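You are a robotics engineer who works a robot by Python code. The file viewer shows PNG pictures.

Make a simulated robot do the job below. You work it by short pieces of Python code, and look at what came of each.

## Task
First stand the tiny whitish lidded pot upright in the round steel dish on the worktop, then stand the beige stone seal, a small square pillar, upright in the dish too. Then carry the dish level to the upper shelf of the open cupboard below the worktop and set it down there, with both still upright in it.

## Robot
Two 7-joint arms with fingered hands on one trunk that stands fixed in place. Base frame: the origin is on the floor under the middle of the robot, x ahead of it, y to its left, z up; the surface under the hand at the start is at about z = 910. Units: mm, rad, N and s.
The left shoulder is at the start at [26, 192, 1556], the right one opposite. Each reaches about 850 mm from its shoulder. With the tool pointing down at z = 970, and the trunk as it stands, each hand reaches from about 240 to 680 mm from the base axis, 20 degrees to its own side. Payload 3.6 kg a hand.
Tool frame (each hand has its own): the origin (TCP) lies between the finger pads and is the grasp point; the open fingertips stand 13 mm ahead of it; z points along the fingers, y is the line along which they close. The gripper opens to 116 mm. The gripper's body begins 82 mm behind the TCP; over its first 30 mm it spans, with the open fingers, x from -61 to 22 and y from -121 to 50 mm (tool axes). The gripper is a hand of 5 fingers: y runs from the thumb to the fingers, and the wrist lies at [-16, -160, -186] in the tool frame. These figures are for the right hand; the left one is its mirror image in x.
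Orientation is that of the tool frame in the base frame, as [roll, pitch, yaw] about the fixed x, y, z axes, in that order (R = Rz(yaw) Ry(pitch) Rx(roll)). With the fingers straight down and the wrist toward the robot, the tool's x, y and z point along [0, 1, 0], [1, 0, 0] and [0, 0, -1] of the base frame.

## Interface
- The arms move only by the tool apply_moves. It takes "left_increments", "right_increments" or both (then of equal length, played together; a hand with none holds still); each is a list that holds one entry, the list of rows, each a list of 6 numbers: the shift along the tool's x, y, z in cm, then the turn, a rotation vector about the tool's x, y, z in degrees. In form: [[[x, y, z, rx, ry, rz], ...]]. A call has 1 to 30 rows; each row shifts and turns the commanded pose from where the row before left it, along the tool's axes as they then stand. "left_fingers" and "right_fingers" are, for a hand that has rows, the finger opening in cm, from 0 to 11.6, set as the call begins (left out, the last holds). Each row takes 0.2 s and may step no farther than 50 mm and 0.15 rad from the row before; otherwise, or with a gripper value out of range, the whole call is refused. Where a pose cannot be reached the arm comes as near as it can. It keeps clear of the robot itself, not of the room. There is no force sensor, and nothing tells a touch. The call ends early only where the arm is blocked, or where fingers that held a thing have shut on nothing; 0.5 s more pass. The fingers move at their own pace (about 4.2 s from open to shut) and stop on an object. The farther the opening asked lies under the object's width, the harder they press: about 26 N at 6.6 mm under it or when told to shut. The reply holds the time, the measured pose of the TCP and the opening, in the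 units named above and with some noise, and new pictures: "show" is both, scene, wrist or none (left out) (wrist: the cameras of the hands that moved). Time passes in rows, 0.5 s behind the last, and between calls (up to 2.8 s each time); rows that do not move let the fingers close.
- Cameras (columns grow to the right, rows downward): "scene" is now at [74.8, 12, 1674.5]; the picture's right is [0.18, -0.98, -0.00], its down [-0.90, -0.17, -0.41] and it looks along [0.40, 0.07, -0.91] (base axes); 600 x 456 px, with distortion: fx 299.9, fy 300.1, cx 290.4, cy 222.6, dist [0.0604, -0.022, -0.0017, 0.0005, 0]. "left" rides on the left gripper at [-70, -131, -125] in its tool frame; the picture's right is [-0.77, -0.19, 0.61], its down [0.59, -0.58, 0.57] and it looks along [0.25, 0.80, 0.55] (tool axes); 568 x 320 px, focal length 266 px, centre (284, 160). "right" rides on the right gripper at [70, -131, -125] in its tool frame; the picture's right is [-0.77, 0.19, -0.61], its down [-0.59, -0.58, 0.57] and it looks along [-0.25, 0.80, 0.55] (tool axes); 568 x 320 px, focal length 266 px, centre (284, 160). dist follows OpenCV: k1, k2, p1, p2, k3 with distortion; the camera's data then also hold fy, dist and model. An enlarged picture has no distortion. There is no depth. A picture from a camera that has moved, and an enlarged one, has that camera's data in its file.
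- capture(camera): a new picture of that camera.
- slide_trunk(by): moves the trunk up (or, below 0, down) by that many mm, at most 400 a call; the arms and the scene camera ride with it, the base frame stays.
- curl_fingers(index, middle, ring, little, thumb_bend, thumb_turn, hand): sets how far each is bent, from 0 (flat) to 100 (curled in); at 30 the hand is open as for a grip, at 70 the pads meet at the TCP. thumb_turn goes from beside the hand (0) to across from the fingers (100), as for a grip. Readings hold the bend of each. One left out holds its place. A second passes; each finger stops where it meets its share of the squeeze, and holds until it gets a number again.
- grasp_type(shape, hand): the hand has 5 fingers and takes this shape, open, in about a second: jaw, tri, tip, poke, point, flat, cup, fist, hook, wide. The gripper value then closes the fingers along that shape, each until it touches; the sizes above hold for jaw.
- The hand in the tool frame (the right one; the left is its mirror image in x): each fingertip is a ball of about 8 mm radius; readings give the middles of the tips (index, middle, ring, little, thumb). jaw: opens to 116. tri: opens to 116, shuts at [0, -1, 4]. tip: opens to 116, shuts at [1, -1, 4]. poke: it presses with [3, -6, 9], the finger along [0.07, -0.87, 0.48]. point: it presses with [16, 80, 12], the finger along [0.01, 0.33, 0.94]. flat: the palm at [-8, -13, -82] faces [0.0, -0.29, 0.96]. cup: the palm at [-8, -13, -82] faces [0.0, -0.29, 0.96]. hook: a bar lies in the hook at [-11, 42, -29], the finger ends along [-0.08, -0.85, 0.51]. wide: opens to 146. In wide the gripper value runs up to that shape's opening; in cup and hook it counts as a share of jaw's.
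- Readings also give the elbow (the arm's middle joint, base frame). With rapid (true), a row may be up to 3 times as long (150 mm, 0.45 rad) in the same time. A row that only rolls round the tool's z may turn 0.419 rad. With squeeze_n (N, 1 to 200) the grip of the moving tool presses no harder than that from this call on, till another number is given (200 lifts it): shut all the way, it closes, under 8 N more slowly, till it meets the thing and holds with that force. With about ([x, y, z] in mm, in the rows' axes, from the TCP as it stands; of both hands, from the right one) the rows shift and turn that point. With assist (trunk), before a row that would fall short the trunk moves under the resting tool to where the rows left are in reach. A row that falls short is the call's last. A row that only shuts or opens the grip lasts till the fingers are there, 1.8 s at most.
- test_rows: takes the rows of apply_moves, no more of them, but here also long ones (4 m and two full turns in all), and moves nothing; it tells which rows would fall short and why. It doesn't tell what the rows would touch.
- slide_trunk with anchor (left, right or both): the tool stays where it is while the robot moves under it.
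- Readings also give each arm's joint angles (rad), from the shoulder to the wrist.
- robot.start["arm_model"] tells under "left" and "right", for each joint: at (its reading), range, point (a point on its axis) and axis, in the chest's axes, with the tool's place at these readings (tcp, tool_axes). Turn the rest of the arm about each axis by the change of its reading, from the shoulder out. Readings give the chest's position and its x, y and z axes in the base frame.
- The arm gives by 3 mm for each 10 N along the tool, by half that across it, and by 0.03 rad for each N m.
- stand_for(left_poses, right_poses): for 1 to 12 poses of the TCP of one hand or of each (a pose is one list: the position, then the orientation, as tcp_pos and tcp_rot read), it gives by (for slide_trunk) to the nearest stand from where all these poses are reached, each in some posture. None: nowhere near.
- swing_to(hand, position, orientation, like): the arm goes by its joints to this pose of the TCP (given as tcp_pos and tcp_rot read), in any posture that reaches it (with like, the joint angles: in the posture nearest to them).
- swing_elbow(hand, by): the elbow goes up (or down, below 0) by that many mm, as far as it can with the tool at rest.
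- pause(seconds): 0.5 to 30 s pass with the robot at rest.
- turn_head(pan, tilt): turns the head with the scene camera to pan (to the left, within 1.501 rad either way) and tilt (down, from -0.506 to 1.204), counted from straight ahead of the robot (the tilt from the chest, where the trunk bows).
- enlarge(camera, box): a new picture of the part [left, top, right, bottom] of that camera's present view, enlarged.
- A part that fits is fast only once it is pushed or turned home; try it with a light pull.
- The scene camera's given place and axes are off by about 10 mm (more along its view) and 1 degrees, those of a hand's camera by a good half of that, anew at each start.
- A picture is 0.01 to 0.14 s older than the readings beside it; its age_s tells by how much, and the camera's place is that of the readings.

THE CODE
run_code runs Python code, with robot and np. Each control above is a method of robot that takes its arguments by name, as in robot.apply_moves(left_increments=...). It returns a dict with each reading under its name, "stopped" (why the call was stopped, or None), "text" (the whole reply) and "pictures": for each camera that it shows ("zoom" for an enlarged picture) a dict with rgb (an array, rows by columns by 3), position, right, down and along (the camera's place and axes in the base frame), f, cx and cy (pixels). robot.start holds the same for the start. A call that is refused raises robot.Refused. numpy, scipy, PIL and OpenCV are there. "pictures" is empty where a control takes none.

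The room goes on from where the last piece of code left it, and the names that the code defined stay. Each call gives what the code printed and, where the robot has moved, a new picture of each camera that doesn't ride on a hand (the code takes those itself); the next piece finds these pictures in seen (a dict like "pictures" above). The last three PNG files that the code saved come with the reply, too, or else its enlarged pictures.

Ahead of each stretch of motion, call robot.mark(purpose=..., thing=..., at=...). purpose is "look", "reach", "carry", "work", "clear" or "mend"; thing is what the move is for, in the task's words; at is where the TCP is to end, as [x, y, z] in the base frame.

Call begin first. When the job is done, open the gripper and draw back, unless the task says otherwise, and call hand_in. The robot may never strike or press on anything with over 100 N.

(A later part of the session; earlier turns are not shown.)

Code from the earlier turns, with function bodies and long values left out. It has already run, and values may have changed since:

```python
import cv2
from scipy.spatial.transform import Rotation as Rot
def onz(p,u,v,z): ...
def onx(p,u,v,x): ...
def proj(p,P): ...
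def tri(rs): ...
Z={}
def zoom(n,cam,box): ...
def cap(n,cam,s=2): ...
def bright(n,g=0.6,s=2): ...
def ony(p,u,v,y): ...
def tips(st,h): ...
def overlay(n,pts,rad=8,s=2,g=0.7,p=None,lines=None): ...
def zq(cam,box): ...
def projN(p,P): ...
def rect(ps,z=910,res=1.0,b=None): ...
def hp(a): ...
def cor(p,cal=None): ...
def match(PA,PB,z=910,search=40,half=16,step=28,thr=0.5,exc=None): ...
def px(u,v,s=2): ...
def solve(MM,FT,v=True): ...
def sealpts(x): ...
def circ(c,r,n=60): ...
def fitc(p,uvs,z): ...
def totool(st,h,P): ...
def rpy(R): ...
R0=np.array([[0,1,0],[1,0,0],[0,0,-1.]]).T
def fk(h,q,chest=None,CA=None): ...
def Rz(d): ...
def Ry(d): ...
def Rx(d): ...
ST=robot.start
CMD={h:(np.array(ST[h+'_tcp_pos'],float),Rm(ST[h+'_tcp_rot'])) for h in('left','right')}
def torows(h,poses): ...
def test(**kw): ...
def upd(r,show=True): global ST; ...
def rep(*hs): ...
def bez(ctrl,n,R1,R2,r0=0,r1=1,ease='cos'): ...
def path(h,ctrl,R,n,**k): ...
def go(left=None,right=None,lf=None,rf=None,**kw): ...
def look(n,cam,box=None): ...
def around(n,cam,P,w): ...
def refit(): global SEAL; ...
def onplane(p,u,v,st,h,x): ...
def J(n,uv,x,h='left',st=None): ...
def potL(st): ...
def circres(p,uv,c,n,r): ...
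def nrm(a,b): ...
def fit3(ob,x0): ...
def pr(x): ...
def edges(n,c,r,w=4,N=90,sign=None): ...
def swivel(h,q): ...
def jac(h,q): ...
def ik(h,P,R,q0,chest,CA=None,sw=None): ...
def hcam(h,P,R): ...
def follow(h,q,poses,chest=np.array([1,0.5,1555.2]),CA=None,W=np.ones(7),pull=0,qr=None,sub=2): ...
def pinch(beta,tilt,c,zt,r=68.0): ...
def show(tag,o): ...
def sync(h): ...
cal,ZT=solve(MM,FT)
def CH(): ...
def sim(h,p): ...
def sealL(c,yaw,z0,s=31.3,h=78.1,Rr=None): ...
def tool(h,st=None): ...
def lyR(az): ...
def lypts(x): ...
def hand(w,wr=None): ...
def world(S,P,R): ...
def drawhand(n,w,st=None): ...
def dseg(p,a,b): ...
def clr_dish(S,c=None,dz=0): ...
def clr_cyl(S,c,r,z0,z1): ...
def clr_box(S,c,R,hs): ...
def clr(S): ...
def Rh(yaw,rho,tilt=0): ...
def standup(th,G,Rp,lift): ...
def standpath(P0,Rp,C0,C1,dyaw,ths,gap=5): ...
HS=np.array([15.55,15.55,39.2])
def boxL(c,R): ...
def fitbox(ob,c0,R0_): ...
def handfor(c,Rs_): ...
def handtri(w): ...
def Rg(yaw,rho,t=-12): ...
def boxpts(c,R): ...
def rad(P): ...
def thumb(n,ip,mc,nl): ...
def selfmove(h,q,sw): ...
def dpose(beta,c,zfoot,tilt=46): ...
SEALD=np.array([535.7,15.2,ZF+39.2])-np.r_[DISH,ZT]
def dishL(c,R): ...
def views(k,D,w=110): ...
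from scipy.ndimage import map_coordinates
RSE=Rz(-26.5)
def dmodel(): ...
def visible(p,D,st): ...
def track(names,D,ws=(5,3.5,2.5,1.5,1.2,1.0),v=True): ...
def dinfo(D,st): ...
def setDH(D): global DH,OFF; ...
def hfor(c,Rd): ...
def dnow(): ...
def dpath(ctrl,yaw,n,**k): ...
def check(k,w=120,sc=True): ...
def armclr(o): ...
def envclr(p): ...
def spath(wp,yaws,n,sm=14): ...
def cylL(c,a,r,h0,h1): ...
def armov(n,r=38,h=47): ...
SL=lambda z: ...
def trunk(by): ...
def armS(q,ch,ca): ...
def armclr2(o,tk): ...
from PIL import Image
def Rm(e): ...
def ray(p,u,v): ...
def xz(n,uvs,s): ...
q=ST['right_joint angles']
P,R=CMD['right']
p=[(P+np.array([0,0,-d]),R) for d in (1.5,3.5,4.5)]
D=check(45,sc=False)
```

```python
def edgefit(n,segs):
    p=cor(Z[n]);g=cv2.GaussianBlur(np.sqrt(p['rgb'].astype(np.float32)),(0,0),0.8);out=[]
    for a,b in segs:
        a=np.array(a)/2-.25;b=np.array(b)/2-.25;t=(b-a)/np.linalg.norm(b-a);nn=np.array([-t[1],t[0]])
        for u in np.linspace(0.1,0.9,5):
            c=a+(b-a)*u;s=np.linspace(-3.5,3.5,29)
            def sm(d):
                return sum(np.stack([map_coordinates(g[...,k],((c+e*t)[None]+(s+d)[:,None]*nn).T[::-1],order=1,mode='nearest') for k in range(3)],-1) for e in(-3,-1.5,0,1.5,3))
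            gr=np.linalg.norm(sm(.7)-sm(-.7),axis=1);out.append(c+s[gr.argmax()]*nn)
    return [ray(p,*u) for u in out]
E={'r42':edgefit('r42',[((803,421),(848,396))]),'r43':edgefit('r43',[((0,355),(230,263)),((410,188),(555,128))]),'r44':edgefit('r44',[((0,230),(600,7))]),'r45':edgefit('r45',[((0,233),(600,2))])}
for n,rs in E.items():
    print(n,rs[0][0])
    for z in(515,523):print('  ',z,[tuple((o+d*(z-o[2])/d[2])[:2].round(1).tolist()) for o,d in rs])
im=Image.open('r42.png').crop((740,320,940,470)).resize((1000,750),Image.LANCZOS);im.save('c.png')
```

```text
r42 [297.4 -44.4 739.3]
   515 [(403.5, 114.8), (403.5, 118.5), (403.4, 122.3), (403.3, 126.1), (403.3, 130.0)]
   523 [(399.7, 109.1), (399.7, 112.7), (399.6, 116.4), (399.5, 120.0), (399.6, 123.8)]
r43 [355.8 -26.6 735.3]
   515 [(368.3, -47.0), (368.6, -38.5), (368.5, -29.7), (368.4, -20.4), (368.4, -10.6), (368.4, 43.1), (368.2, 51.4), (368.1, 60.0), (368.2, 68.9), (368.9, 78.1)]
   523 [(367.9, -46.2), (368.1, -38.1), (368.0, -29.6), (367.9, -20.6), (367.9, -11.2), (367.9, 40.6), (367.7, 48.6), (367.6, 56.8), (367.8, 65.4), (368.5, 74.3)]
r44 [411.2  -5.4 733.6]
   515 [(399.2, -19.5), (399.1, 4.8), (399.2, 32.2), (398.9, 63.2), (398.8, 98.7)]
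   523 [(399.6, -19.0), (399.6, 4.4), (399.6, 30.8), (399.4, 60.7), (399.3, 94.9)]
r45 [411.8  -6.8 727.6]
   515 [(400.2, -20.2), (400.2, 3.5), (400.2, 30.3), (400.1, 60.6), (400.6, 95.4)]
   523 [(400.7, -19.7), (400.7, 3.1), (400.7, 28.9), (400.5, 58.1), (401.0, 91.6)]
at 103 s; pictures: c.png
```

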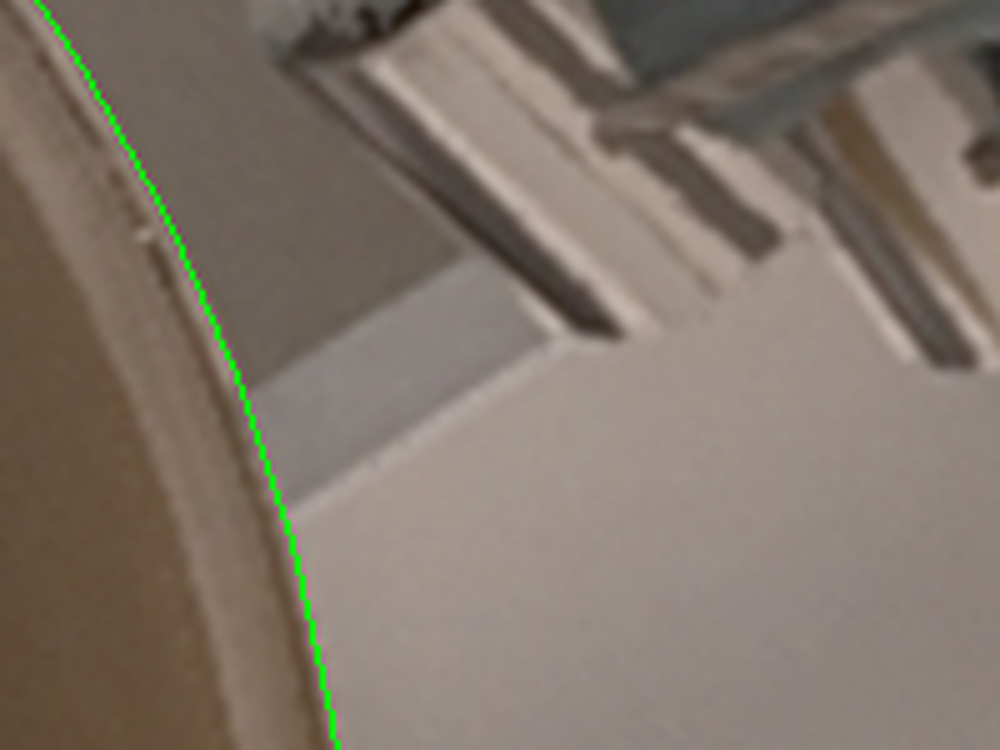

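```python
P,R=CMD['right']
p=[(P+np.array([0,0,-d]),R) for d in (1.3,2.6)]
r=go(right=p)
D=check(46,sc=False)
around('s46','scene',np.array([480,25,540]),130)
overlay('s46',[],p=cor(Z['s46']),lines=dishL(*D))
def shift(a,b,box):
    x0,y0,x1,y1=[v//2 for v in box]
    A=cv2.cvtColor(Z[a]['rgb'],cv2.COLOR_RGB2GRAY).astype(np.float32);B=cv2.cvtColor(Z[b]['rgb'],cv2.COLOR_RGB2GRAY).astype(np.float32)
    m=10;rr=cv2.matchTemplate(B[y0-m:y1+m,x0-m:x1+m],A[y0:y1,x0:x1],cv2.TM_CCOEFF_NORMED);rr=cv2.resize(rr,None,fx=10,fy=10,interpolation=cv2.INTER_CUBIC);l=cv2.minMaxLoc(rr)[3];return ((np.array(l)+.5)/10-.5-m).round(1)
for a,b in(('44','45'),('45','46')):
    print(a,b,'scene: hand',shift('s'+a,'s'+b,(170,530,360,690)),'pot',shift('s'+a,'s'+b,(640,470,840,580)),'rim',shift('s'+a,'s'+b,(700,500,980,680)),'shelf',shift('s'+a,'s'+b,(200,720,700,850)))
    print('   hand cam: rim',shift('r'+a,'r'+b,(250,160,540,320)),'seal',shift('r'+a,'r'+b,(440,450,800,610)),'fingers',shift('r'+a,'r'+b,(800,230,1080,380)))
```

```text
right t 103.4 pos [453.2, 76.8, 546.3] err [-1.3  0.6 -0.5] [-0.2 -0.  -0.1] w 0.2 elbow [334.9, -192.0, 773.8] 
  q [0.988, 0.232, -0.883, 1.477, 0.878, -1.557, -1.007] bend [71.0, 70.0, 100.0, 100.0, 71.0, 100.0] 
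  tips [[9.0, 3.7, 6.2], [-11.3, 6.6, 4.2], [-25.9, -25.1, -65.0], [-38.1, -27.6, -71.8], [-1.1, -7.9, 2.6]]
chest [83.2, 1.3, 1004.6] [0.961, 0.0, -0.2766]
{"right joints allow a turn about the tool's z of": [1.745, -0.698]}
dish [494.4  18.8 522. ] lean(out,lat) [ 2.8 -0. ] yaw -10.2 | in tool [ -4.3 -58.3  38.4] up [-0.025, -0.516, -0.856]
  n 137 med res 0.24
44 45 scene: hand [2.2 5.4] pot [0.6 7.4] rim [0.6 7.2] shelf [-0.3 -0.1]
   hand cam: rim [-1.4 -0.9] seal [-0.8 -0.2] fingers [-0.1 -0.2]
45 46 scene: hand [0.2 1.8] pot [-1.2 -0.6] rim [-1.8 -0.4] shelf [ 0.7 -0.1]
   hand cam: rim [1.4 0.2] seal [ 2.3 -1.7] fingers [-0.1 -0.1]
at 103 s; pictures: scene, r46.png, s46.png
```

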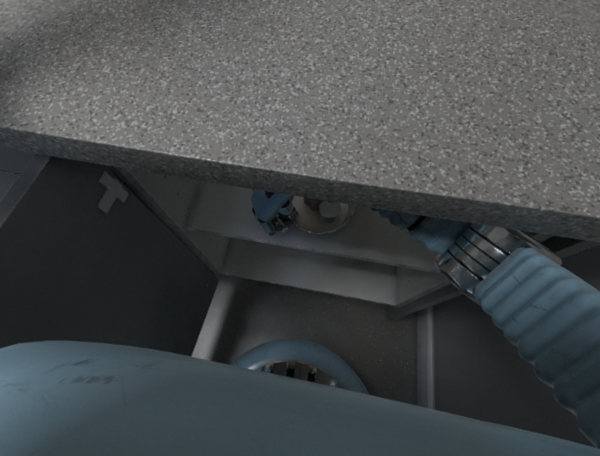

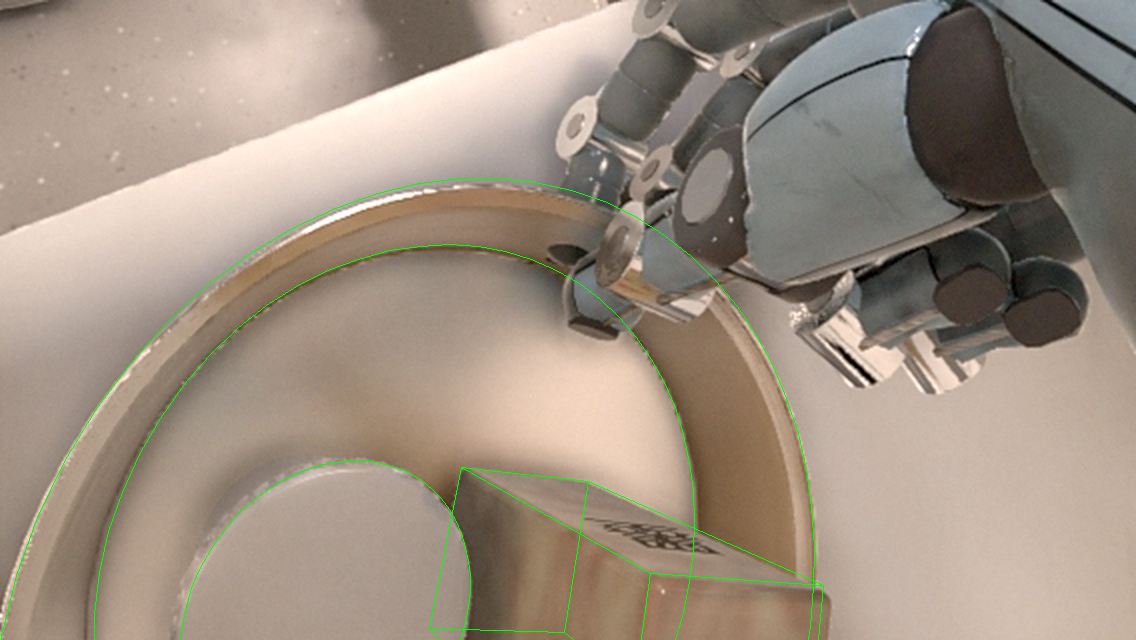

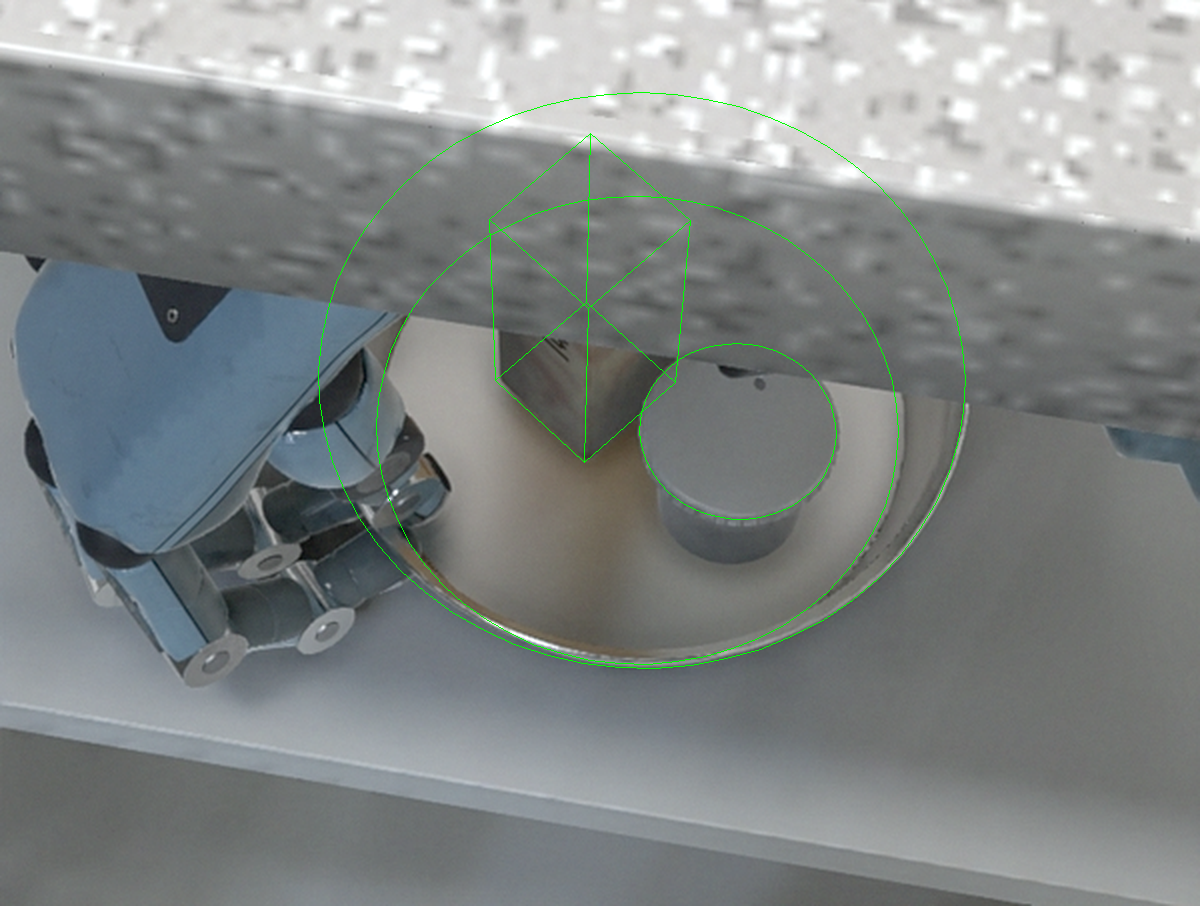

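```python
D46=D
P,R=tool('right');c=np.array([494.8,18.0]);zf=521.0;Rd=Rz(-10.3)
beta=np.degrees(np.arctan2(R[1,1],R[0,1]));M=Rz(beta).T@R@R0.T
print('beta',beta,Rot.from_matrix(M).as_euler('xyz',degrees=True),'pos',Rz(beta).T@(P-[*c,zf]))
def clrs(P,R,w):
    S=world(handtri(w),P,R);C=np.r_[c,zf]
    return np.array([clr_dish(S,c,zf-ZT),clr_box(S,C+Rd@SEALD,Rd@RSE,HS),(S[:,2]-S[:,3]).min()-zf])
for w in(0,12,14,16,20,24):print(w,clrs(P,R,w))
```

```text
beta 121.06437965243771 [-1.6 33.8 -0. ] pos [71.8  5.3 25.3]
0 [-2.8 33.1  6.3]
12 [ 2.6 28.5  5.1]
14 [ 3.5 27.7  4.6]
16 [ 4.4 26.9  4. ]
20 [ 6.1 25.4  2.9]
24 [ 7.8 23.9  1.8]
at 103 s; pictures: none, as the robot has not moved
```

```python
from scipy.interpolate import PchipInterpolator as PC
P0,Rc0=CMD['right'];Pm,Rmeas=tool('right')
def rel(dr,dl,dz,dt,lat):
    B=Rz(beta);return P0+B@np.array([dr,dl,dz]),B@Rx(lat)@Ry(dt)@B.T@Rc0
for dt,lat in[(0,0),(-16,0),(0,-22),(-8,-18),(-5,-20),(-10,-15)]:
    ps=[rel(7*u-1*np.sin(np.pi*u),0,34*u,dt*u,lat*u) for u in np.linspace(0,1,8)]
    o=sim('right',ps);show(str((dt,lat)),o);print('  arm',armclr2(o,CH()),armclr2(o[-1:],CH()),'wz',max(a[1][5][2] for a in o).round(1))
    print(np.array([clrs(a,b,15) for a,b in ps]).T)
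```

```text
(0, 0) elbow ymin -194.0 end [ 342.5 -191.1  781.7] wrist [475.4  62.4 824.9] q [1.02, 0.23, -0.86, 1.55, 0.91, -1.63, -0.95] q4 1.48 1.55 maxstep 0.01
  arm [ -5.8  -8.7  16.4 147.2] [ -5.8  -8.7  17.  149.9] wz 824.9
[[ 5.2  5.9  5.   4.4  3.3  2.2  3.4  6.3]
 [25.9 26.4 27.  27.8 28.7 29.8 31.1 32.4]
 [ 4.8  9.6 14.5 19.4 24.2 29.1 33.9 38.8]]
(-16, 0) elbow ymin -217.0 end [ 328.3 -216.9  770.2] wrist [509.6   5.7 807.3] q [0.94, 0.29, -0.71, 1.51, 1.12, -1.54, -1.14] q4 1.48 1.51 maxstep 0.03
  arm [  3.1   0.8   2.2 124.1] [  8.6   0.8   2.2 124.1] wz 807.3
[[ 5.2  6.2  5.7  5.3  3.9  4.2  6.7 10.6]
 [25.9 26.2 26.6 27.2 28.  29.  29.4 29.9]
 [ 4.8 10.  15.3 20.6 26.  31.3 36.7 42. ]]
(0, -22) elbow ymin -250.0 end [ 297.  -250.4  751.4] wrist [396.4  14.8 811.1] q [0.82, 0.38, -0.92, 1.91, 0.6, -1.39, -0.91] q4 1.48 1.91 maxstep 0.08
  arm [ 3.1  7.4  4.8 90.6] [25.4  7.4 14.  90.6] wz 811.1
[[ 5.2  5.8  4.8  4.   2.1  2.1  3.2  5.1]
 [25.9 26.6 27.3 28.2 29.2 30.5 31.9 33.3]
 [ 4.8  9.2 13.6 18.1 22.6 27.2 31.8 36.4]]
(-8, -18) elbow ymin -255.0 end [ 296.8 -255.3  752.5] wrist [429.5  -4.7 810.1] q [0.81, 0.39, -0.82, 1.84, 0.81, -1.36, -1.04] q4 1.48 1.84 maxstep 0.06
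  arm [ 3.1  6.2  3.7 85.7] [24.2  6.2 13.6 85.7] wz 810.1
[[ 5.2  5.9  5.2  4.5  2.8  3.3  4.8  7.4]
 [25.9 26.4 27.  27.7 28.6 29.7 30.9 32.2]
 [ 4.8  9.5 14.2 18.9 23.7 28.5 33.3 38.1]]
(-5, -20) elbow ymin -255.0 end [ 295.5 -255.4  751.6] wrist [415.3   1.4 810.5] q [0.81, 0.39, -0.86, 1.88, 0.72, -1.36, -0.99] q4 1.48 1.88 maxstep 0.07
  arm [ 3.1  8.8  4.2 85.6] [26.5  9.8 14.9 85.6] wz 810.5
[[ 5.2  5.9  5.   4.3  2.5  2.9  4.2  6.5]
 [25.9 26.5 27.1 27.9 28.9 30.  31.2 32.6]
 [ 4.8  9.3 13.9 18.6 23.2 27.9 32.6 37.4]]
(-10, -15) elbow ymin -251.0 end [ 301.7 -250.6  754.8] wrist [444.6  -5.2 810.8] q [0.83, 0.38, -0.79, 1.79, 0.88, -1.39, -1.07] q4 1.48 1.79 maxstep 0.06
  arm [ 3.1  3.3  3.  90.4] [21.3  3.3  9.4 90.4] wz 810.8
[[ 5.2  6.   5.3  4.7  3.   3.5  5.3  8.1]
 [25.9 26.4 26.9 27.6 28.5 29.5 30.7 31.9]
 [ 4.8  9.6 14.4 19.2 24.1 29.  33.9 38.8]]
at 103 s; pictures: none, as the robot has not moved
```

```python
def rel(dr,dl,dz,dt,lat,yw=0):
    B=Rz(beta);return P0+B@np.array([dr,dl,dz]),Rz(yw)@B@Rx(lat)@Ry(dt)@B.T@Rc0
for dt,lat,yw in[(6,-24,0),(10,-24,0),(0,-24,-12),(4,-24,-10),(0,-24,-20),(-6,-22,-25)]:
    ps=[rel(10.5*u-1.5*np.sin(np.pi*u),0,34*u,dt*u,lat*u,yw*u) for u in np.linspace(0,1,8)]
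    o=sim('right',ps);show(str((dt,lat,yw)),o);print('  arm',armclr2(o,CH()),armclr2(o[-1:],CH()),'wz',max(a[1][5][2] for a in o).round(1))
    print(np.array([clrs(a,b,16) for a,b in ps]).T[:2])
```

```text
(6, -24, 0) elbow ymin -238.0 end [ 300.4 -238.5  751.2] wrist [373.9  35.3 809.8] q [0.84, 0.35, -1.0, 1.93, 0.46, -1.45, -0.81] q4 1.48 1.93 maxstep 0.08
  arm [  3.1   4.4   6.5 102.5] [ 22.4   4.4  13.8 102.5] wz 809.8
[[ 5.7  6.4  5.5  4.9  3.5  3.7  5.1  7.1]
 [25.5 26.6 27.7 29.1 30.8 32.8 35.  37.3]]
(10, -24, 0) elbow ymin -228.0 end [ 305.9 -227.7  753.3] wrist [365.2  50.  809.5] q [0.87, 0.32, -1.05, 1.91, 0.4, -1.5, -0.75] q4 1.48 1.91 maxstep 0.08
  arm [  3.1   2.8   7.8 113.3] [ 20.8   2.8  13.2 113.3] wz 809.8
[[ 5.7  6.3  5.4  4.7  3.2  3.1  4.3  6. ]
 [25.5 26.6 27.9 29.4 31.2 33.3 35.6 38. ]]
(0, -24, -12) elbow ymin -239.0 end [ 285.6 -239.3  741.2] wrist [374.2  27.9 808.2] q [0.79, 0.34, -0.95, 1.94, 0.41, -1.43, -0.68] q4 1.48 1.94 maxstep 0.09
  arm [  3.1   6.3   9.2 101.7] [ 24.3   6.3  27.7 101.7] wz 808.2
[[ 5.7  6.2  5.2  4.4  2.5  2.7  5.7  8.9]
 [25.5 26.7 28.  29.5 31.4 33.5 35.9 38.5]]
(4, -24, -10) elbow ymin -231.0 end [ 293.7 -230.7  745.1] wrist [369.6  41.1 809.5] q [0.82, 0.32, -0.99, 1.92, 0.38, -1.48, -0.67] q4 1.48 1.92 maxstep 0.09
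  arm [  3.1   3.6   9.4 110.3] [ 21.6   3.6  22.9 110.3] wz 809.5
[[ 5.7  6.2  5.1  4.3  2.5  2.4  5.1  7.8]
 [25.5 26.7 28.  29.6 31.5 33.7 36.1 38.7]]
(0, -24, -20) elbow ymin -229.0 end [ 282.3 -228.6  737.3] wrist [367.   38.9 808.2] q [0.78, 0.3, -0.96, 1.93, 0.32, -1.48, -0.55] q4 1.48 1.93 maxstep 0.1
  arm [  3.1   4.6  10.7 111.8] [ 22.6   4.6  34.2 112.4] wz 808.2
[[ 5.7  6.   4.8  3.6  1.6  1.3  4.   8.4]
 [25.5 26.8 28.3 30.1 32.2 34.6 37.3 40.2]]
(-6, -22, -25) elbow ymin -237.0 end [ 270.7 -237.   731.8] wrist [375.5  22.1 807. ] q [0.73, 0.31, -0.89, 1.95, 0.37, -1.42, -0.54] q4 1.48 1.95 maxstep 0.1
  arm [  3.1   7.9  10.6 104. ] [ 25.9   7.9  42.6 104. ] wz 807.0
[[ 5.7  6.   4.8  3.7  1.5  1.4  4.3  8.8]
 [25.5 26.8 28.3 30.1 32.2 34.7 37.5 40.4]]
at 103 s; pictures: none, as the robot has not moved
```

```python
W=18
n=10;U=(1-np.cos(np.pi*np.arange(1,n+1)/n))/2
best=[]
for u in U:
    drs=np.arange(-4,18,.5);cs=[clrs(*rel(d,0,36*u,-4*u,-26*u,-12*u),W)[0] for d in drs];best.append(drs[np.argmax(cs)])
print(best)
k=np.polyfit(np.r_[0,0,0,U],np.r_[0,0,0,best],2);k[2]=0;print(k)
pA=[rel(np.polyval(k,u),0,36*u,-4*u,-26*u,-12*u) for u in U]
print(np.array([clrs(a,b,W) for a,b in pA]).T)
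o=sim('right',pA);show('A',o);print(np.array([armclr2([a],CH()) for a in o]).T,[a[1][5][2].round() for a in o])
print(test(right=pA)['text'])
```

```text
[np.float64(-0.5), np.float64(0.5), np.float64(2.0), np.float64(4.0), np.float64(7.5), np.float64(10.5), np.float64(13.0), np.float64(14.5), np.float64(16.5), np.float64(17.0)]
[ 4.9 12.5  0. ]
[[ 6.5  6.4  6.6  6.3  7.   8.3 11.4 14.3 16.3 17. ]
 [25.1 26.1 27.8 30.1 33.  36.  39.  41.5 43.2 43.7]
 [ 4.8  7.1 10.8 15.4 20.7 26.  30.9 34.8 37.3 38.2]]
A elbow ymin -248.0 end [ 273.5 -248.4  735.7] wrist [369.9  15.7 804.5] q [0.74, 0.35, -0.92, 1.97, 0.42, -1.36, -0.73] q4 1.49 1.97 maxstep 0.08
[[  4.4   8.1  13.9  21.3  29.7  33.   30.6  29.4  29.   28.9]
 [ 22.7  20.8  18.3  16.4  15.6  15.   12.6  11.4  11.   10.9]
 [ 16.6  13.4  10.2   9.2  11.9  17.6  24.7  31.3  36.   37.6]
 [145.1 139.2 130.6 121.  111.8 104.1  98.5  95.   93.1  92.6]] [np.float64(792.0), np.float64(794.0), np.float64(798.0), np.float64(801.0), np.float64(804.0), np.float64(805.0), np.float64(806.0), np.float64(805.0), np.float64(805.0), np.float64(805.0)]
every row is in reach
right fingertips at the last pose, as now bent (base frame): [[440.0, 90.0, 571.0], [456.0, 99.0, 580.0], [433.0, 98.0, 654.0], [440.0, 103.0, 666.0], [448.0, 83.0, 583.0]]
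at 103 s; pictures: scene
```

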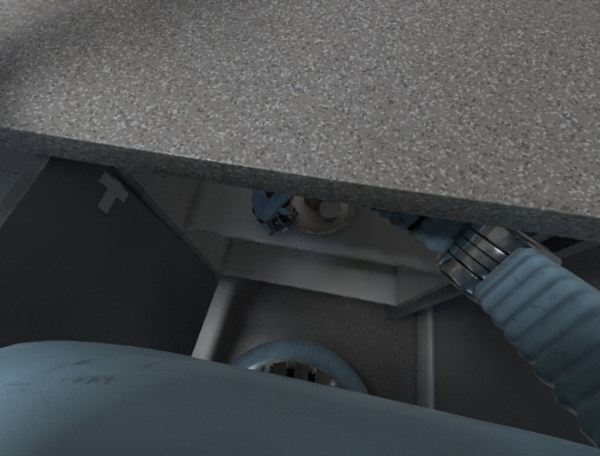

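```python
robot.mark(purpose='clear',thing='round steel dish',at=[float(v) for v in pA[-1][0]])
r=go(right=[CMD['right']]*2,rf=18)
look('r47','right',[150,130,400,320])
D=track(['r47'],(np.r_[c,zf],Rd));overlay('r47',[],p=cor(Z['r47']),lines=dishL(*D))
around('s47','scene',np.array([480,25,540]),130)
overlay('s47',[],p=cor(Z['s47']),lines=dishL(np.r_[c,zf],Rd))
```

```text
right t 104.9 pos [453.7, 76.3, 545.8] err [-0.8  0.1 -1. ] [-0.1  0.  -0.1] w 16.8 elbow [334.9, -192.0, 773.8] 
  q [0.986, 0.232, -0.881, 1.471, 0.878, -1.553, -1.011] bend [64.0, 64.0, 95.0, 97.0, 65.0, 100.0] 
  tips [[8.9, 16.5, 4.3], [-9.8, 16.2, 4.0], [-24.4, -25.2, -51.4], [-36.7, -28.1, -60.4], [-0.3, -16.3, 3.5]]
chest [83.2, 1.3, 1004.5] [0.961, -0.0001, -0.2765]
{"right joints allow a turn about the tool's z of": [1.745, -0.698]}
dish [493.9  18.5 520.3] lean(out,lat) [ 0.3 -0.2] yaw -11.2 | in tool [ -3.6 -58.   39.4] up [-0.026, -0.551, -0.834]
  n 135 med res 0.26
at 105 s; pictures: scene, r47.png, s47.png
```

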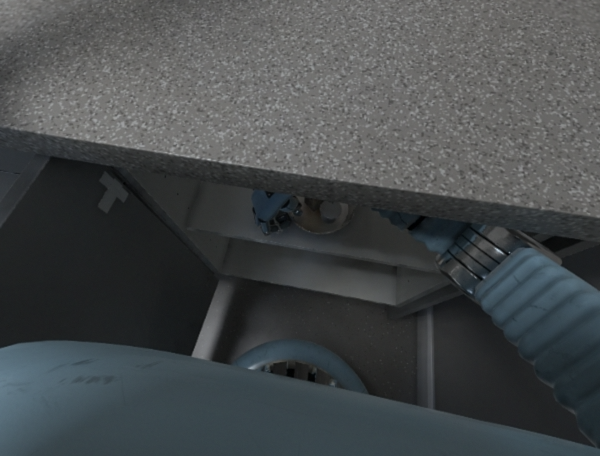

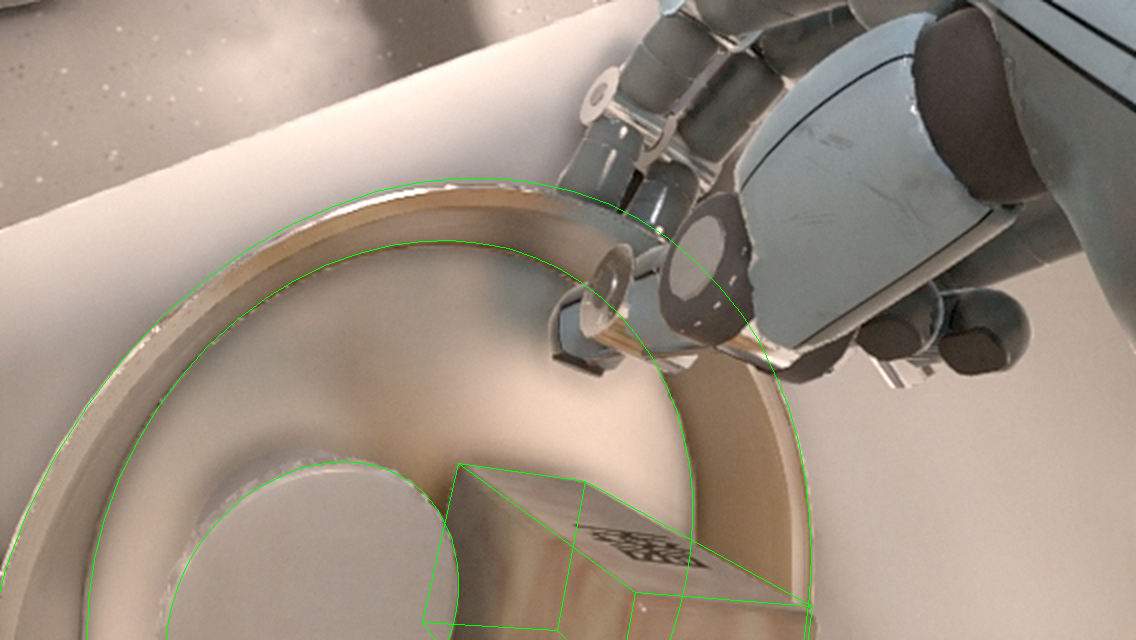

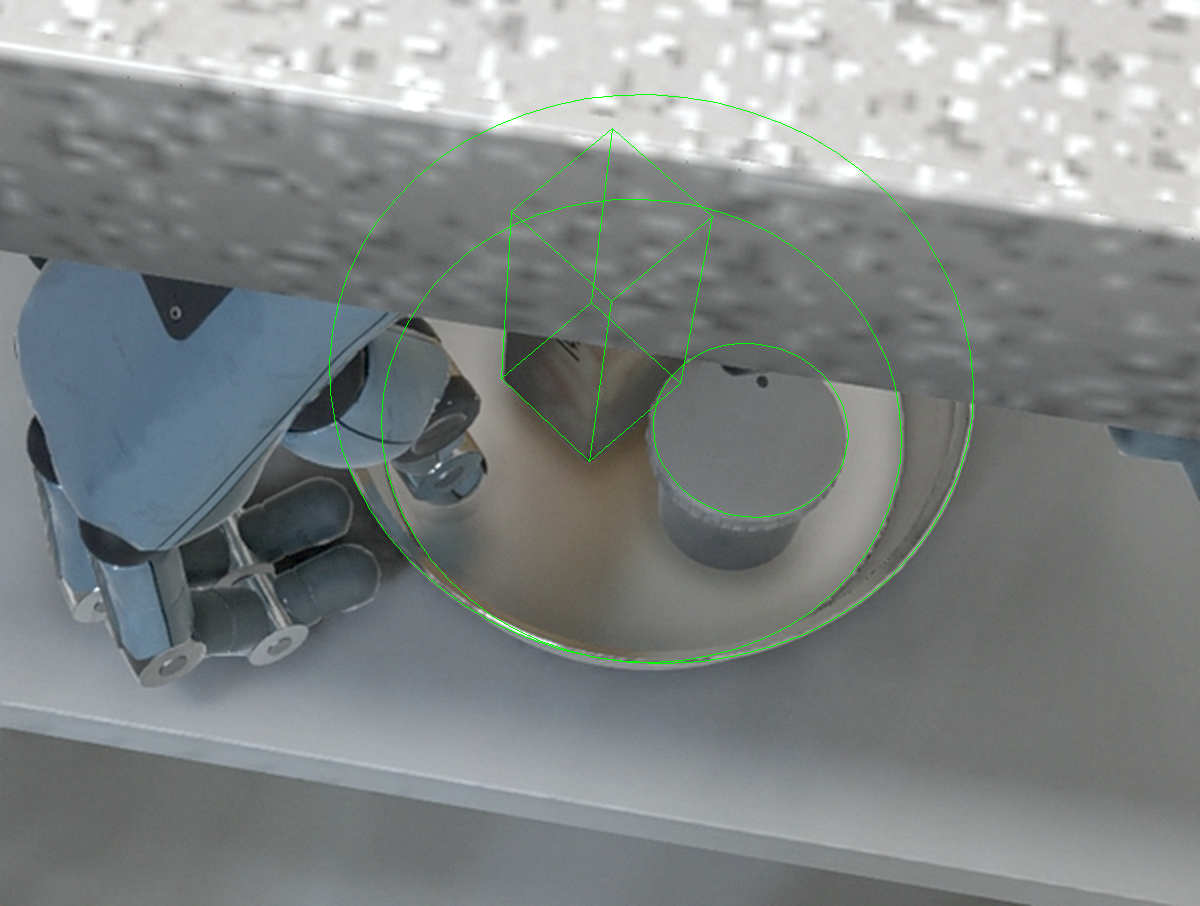

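```python
r=go(right=pA)
look('r48','right',[100,110,450,320])
overlay('r48',[],p=cor(Z['r48']),lines=dishL(np.r_[c,zf],Rd))
around('s48','scene',np.array([480,45,540]),150)
overlay('s48',[],p=cor(Z['s48']),lines=dishL(np.r_[c,zf],Rd))
print(tips(ST,'right'))
```

```text
right t 107.1 pos [443.4, 90.7, 580.0] err [-2.1 -0.5 -2.8] [0.1 0.3 0.2] w 16.6 elbow [270.4, -249.1, 735.5] 
  q [0.738, 0.353, -0.925, 1.97, 0.426, -1.353, -0.731] bend [64.0, 64.0, 95.0, 96.0, 65.0, 100.0] 
  tips [[8.9, 16.5, 4.3], [-8.9, 16.8, 4.2], [-25.3, -26.9, -50.8], [-37.2, -28.4, -60.8], [-0.3, -16.3, 3.5]]
chest [83.1, 1.3, 1004.5] [0.961, -0.0001, -0.2765]
{"right joints allow a turn about the tool's z of": [1.047, -1.745]}
[[436.9 101.3 565.3]
 [451.7 107.  573.4]
 [439.2  91.3 642.7]
 [443.8  96.9 656.5]
 [446.9  75.1 584.7]]
at 107 s; pictures: scene, r48.png, s48.png
```

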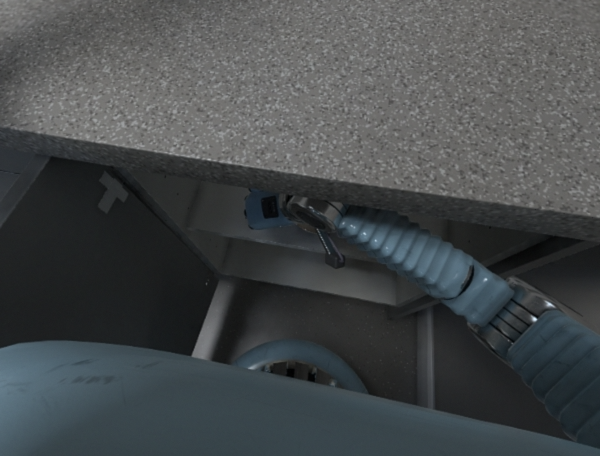

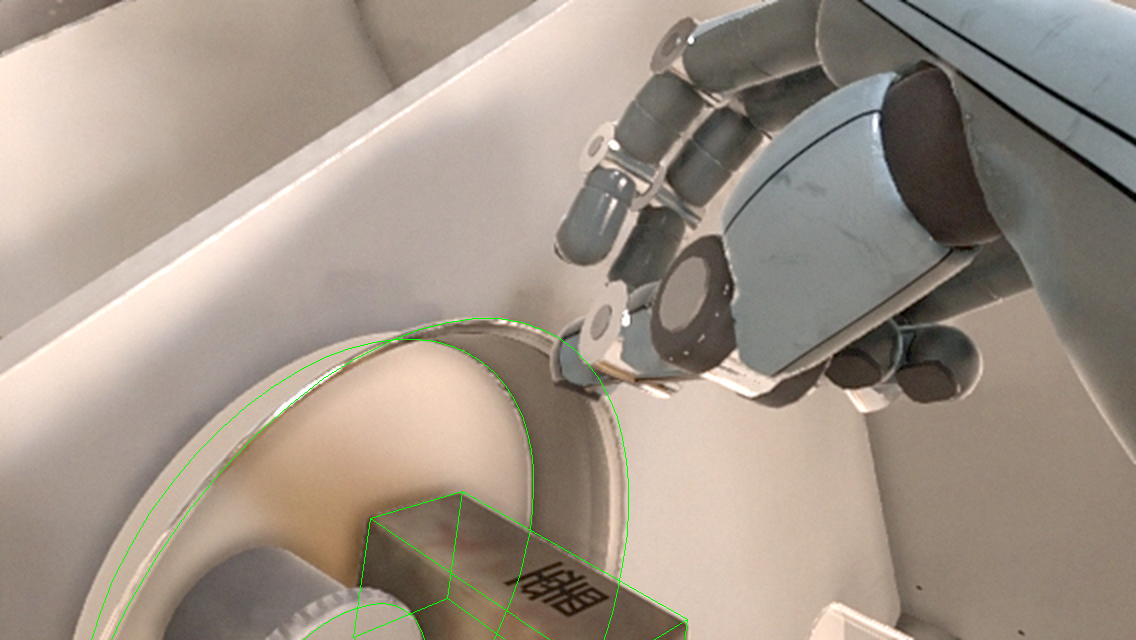

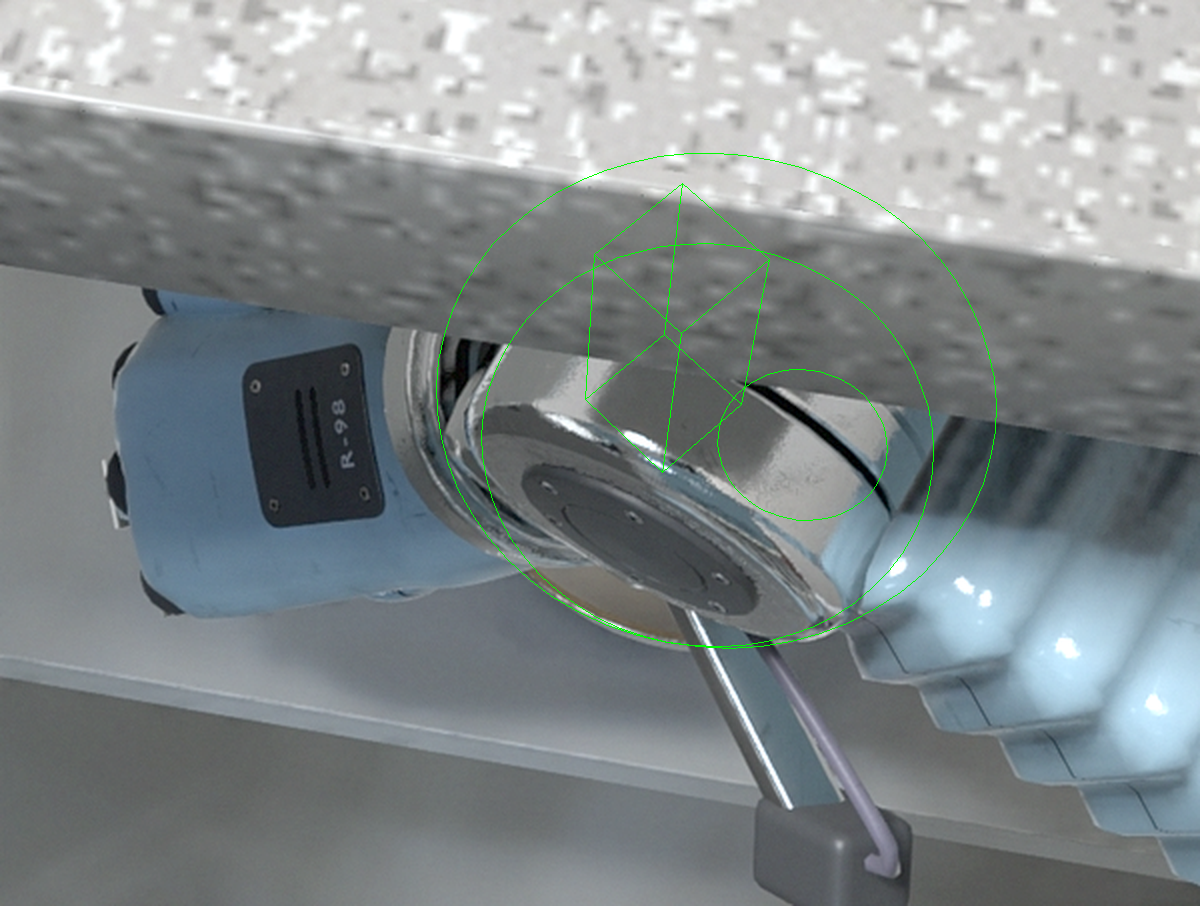

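```python
P,R=CMD['right']
R2=Rz(-15)@R
pB=bez([P,P+[-40,18,2],np.array([335,70,580.])],9,R,R2)
cl=np.array([clrs(a,b,30) for a,b in pB]);print(cl.T)
o=sim('right',pB);show('B',o);ac=armclr2(o,CH());print(ac)
t=test(right=pB)['text'];print(t)
S=world(handtri(30),*pB[-1]);print('hand x',(S[:,0]-S[:,3]).min(),(S[:,0]+S[:,3]).max())
if t.startswith('every') and ac.min()>5 and ac[3]>25 and cl.min()>8 and (S[:,0]-S[:,3]).min()>175:
    robot.mark(purpose='clear',thing='round steel dish',at=[float(v) for v in pB[-1][0]])
    r=go(right=pB,rf=30)
```

```text
[[ 20.   20.4  25.4  35.4  48.4  61.8  71.7  76.7  78.5]
 [ 43.7  53.5  67.4  83.4 100.2 116.2 125.4 130.  131.5]
 [ 35.7  36.   36.1  35.8  35.2  34.4  33.5  33.   32.8]]
B elbow ymin -249.0 end [ 187.6 -248.9  700.5] wrist [242.4  16.6 801.8] q [0.48, 0.31, -1.11, 2.24, -0.02, -1.57, -0.42] q4 1.98 2.24 maxstep 0.08
[26.3 10.6 39.7 92.1]
every row is in reach
right fingertips at the last pose, as now bent (base frame): [[331.0, 81.0, 564.0], [347.0, 83.0, 571.0], [330.0, 72.0, 641.0], [337.0, 75.0, 655.0], [333.0, 53.0, 584.0]]
hand x 175.80923922773152 369.01019658203205
right t 109.2 pos [334.3, 70.5, 579.0] err [-0.7  0.5 -1. ] [ 0.3 -0.3  0.4] w 28.1 elbow [186.3, -252.5, 701.2] 
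  q [0.478, 0.312, -1.121, 2.238, -0.031, -1.562, -0.415] bend [60.0, 60.0, 95.0, 96.0, 59.0, 100.0] 
  tips [[9.4, 22.7, 3.9], [-9.2, 23.3, 4.9], [-25.3, -26.9, -50.8], [-37.2, -28.4, -60.8], [0.2, -23.1, 3.8]]
chest [83.1, 1.2, 1004.5] [0.961, -0.0001, -0.2765]
{"right joints allow a turn about the tool's z of": [0.698, -2.094]}
at 109 s; pictures: scene
```

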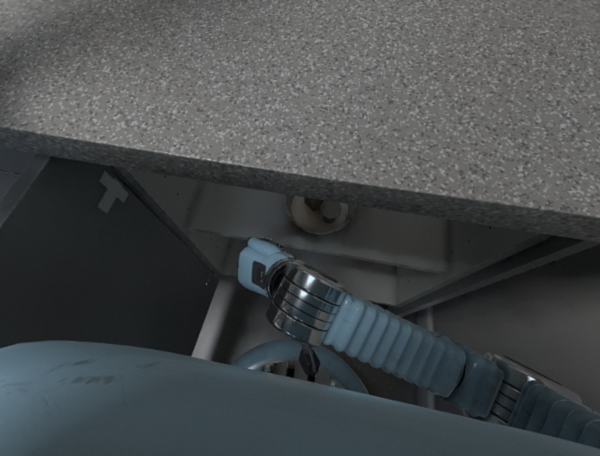

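```python
around('s49','scene',np.array([480,20,540]),130);overlay('s49',[])
look('r49','right');overlay('r49',[])
around('r50','right',np.r_[c,560],200);overlay('r50',[])
```

```text
at 109 s; pictures: s49.png, r49.png, r50.png
```

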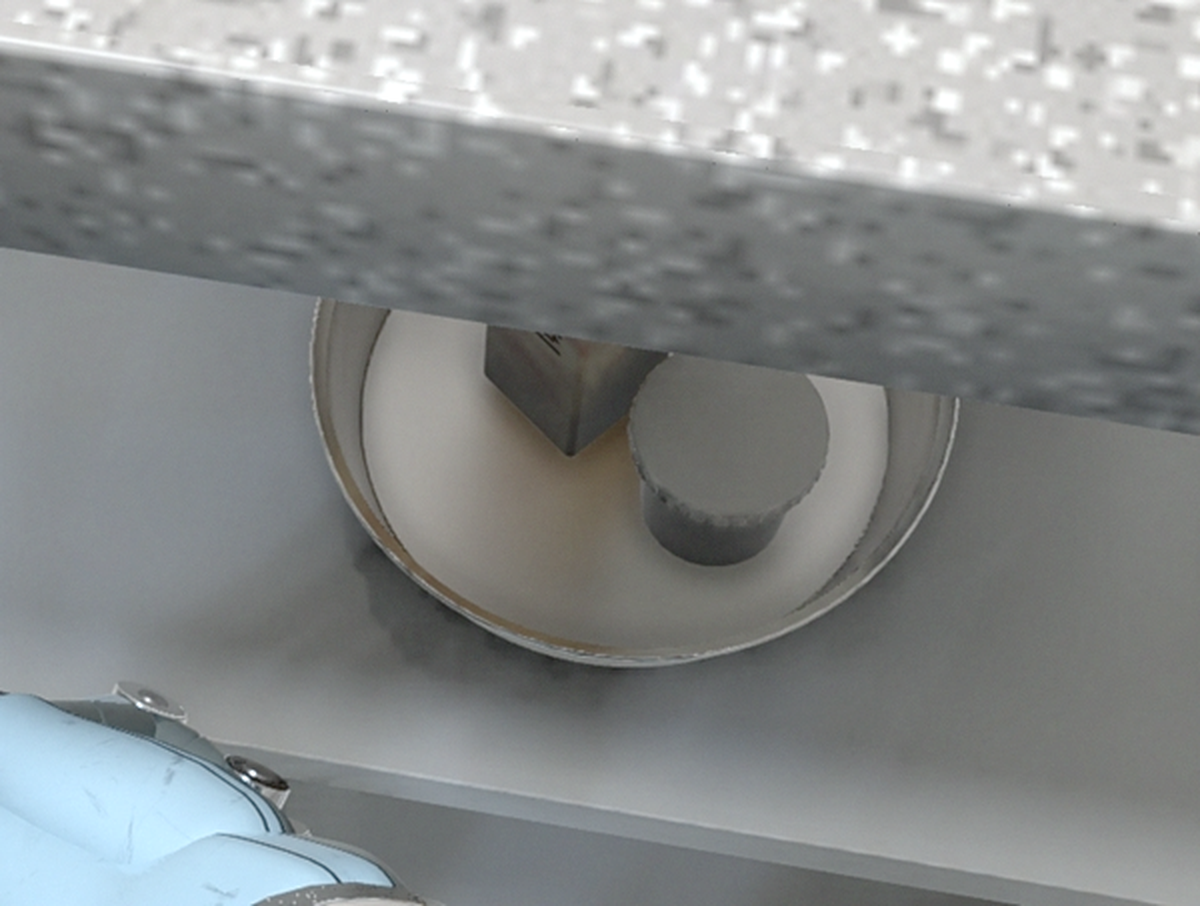

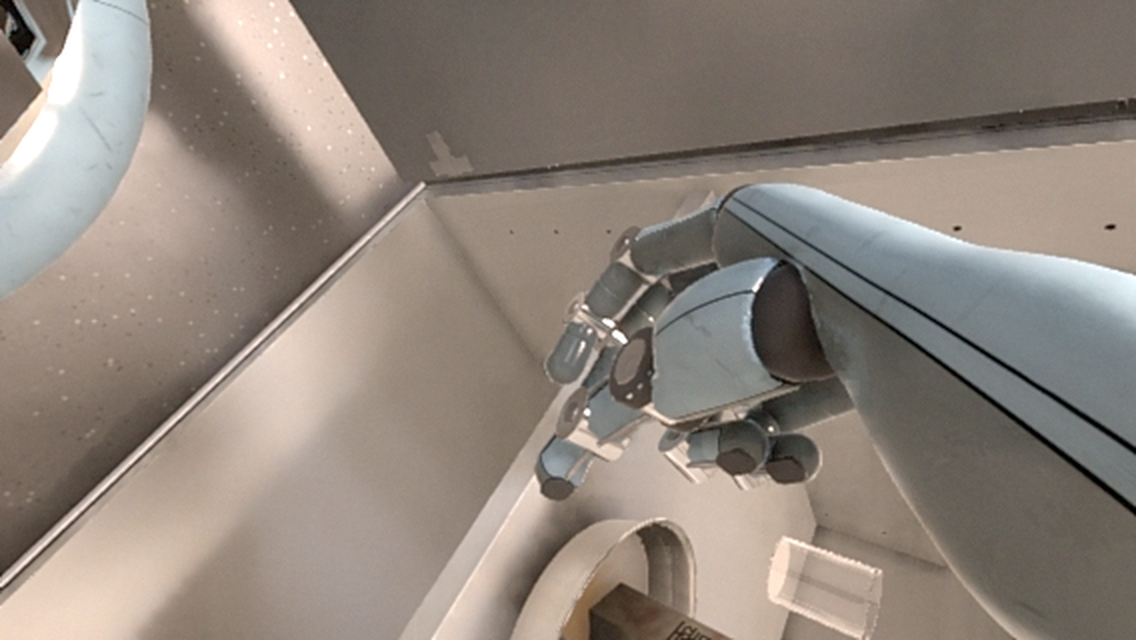

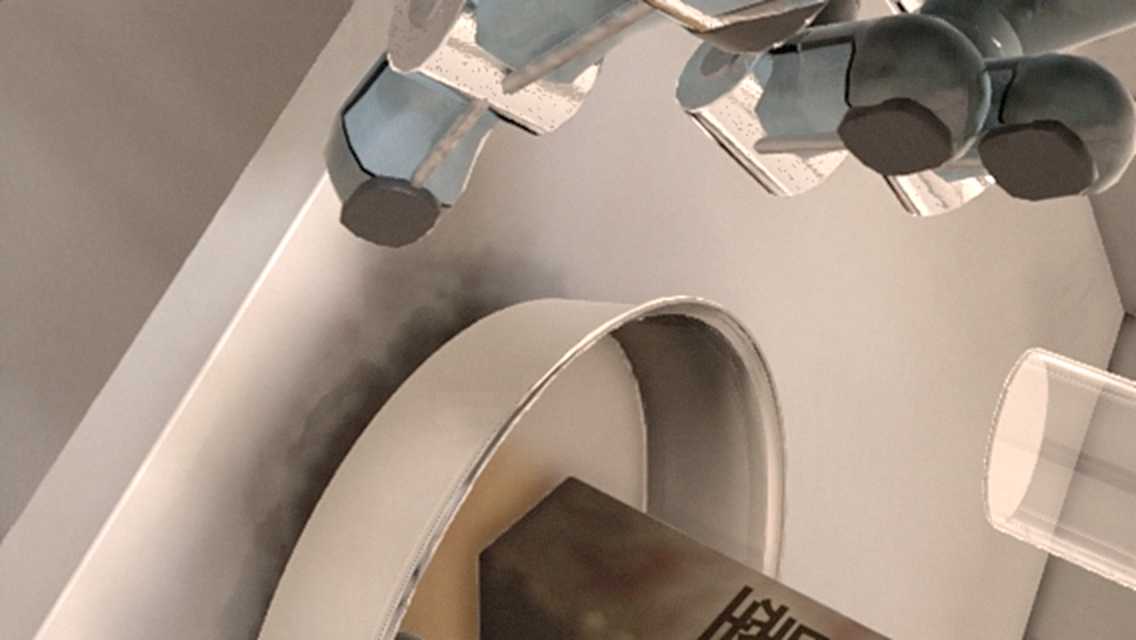

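Request:
hand_in()

```text
Handed in.
```

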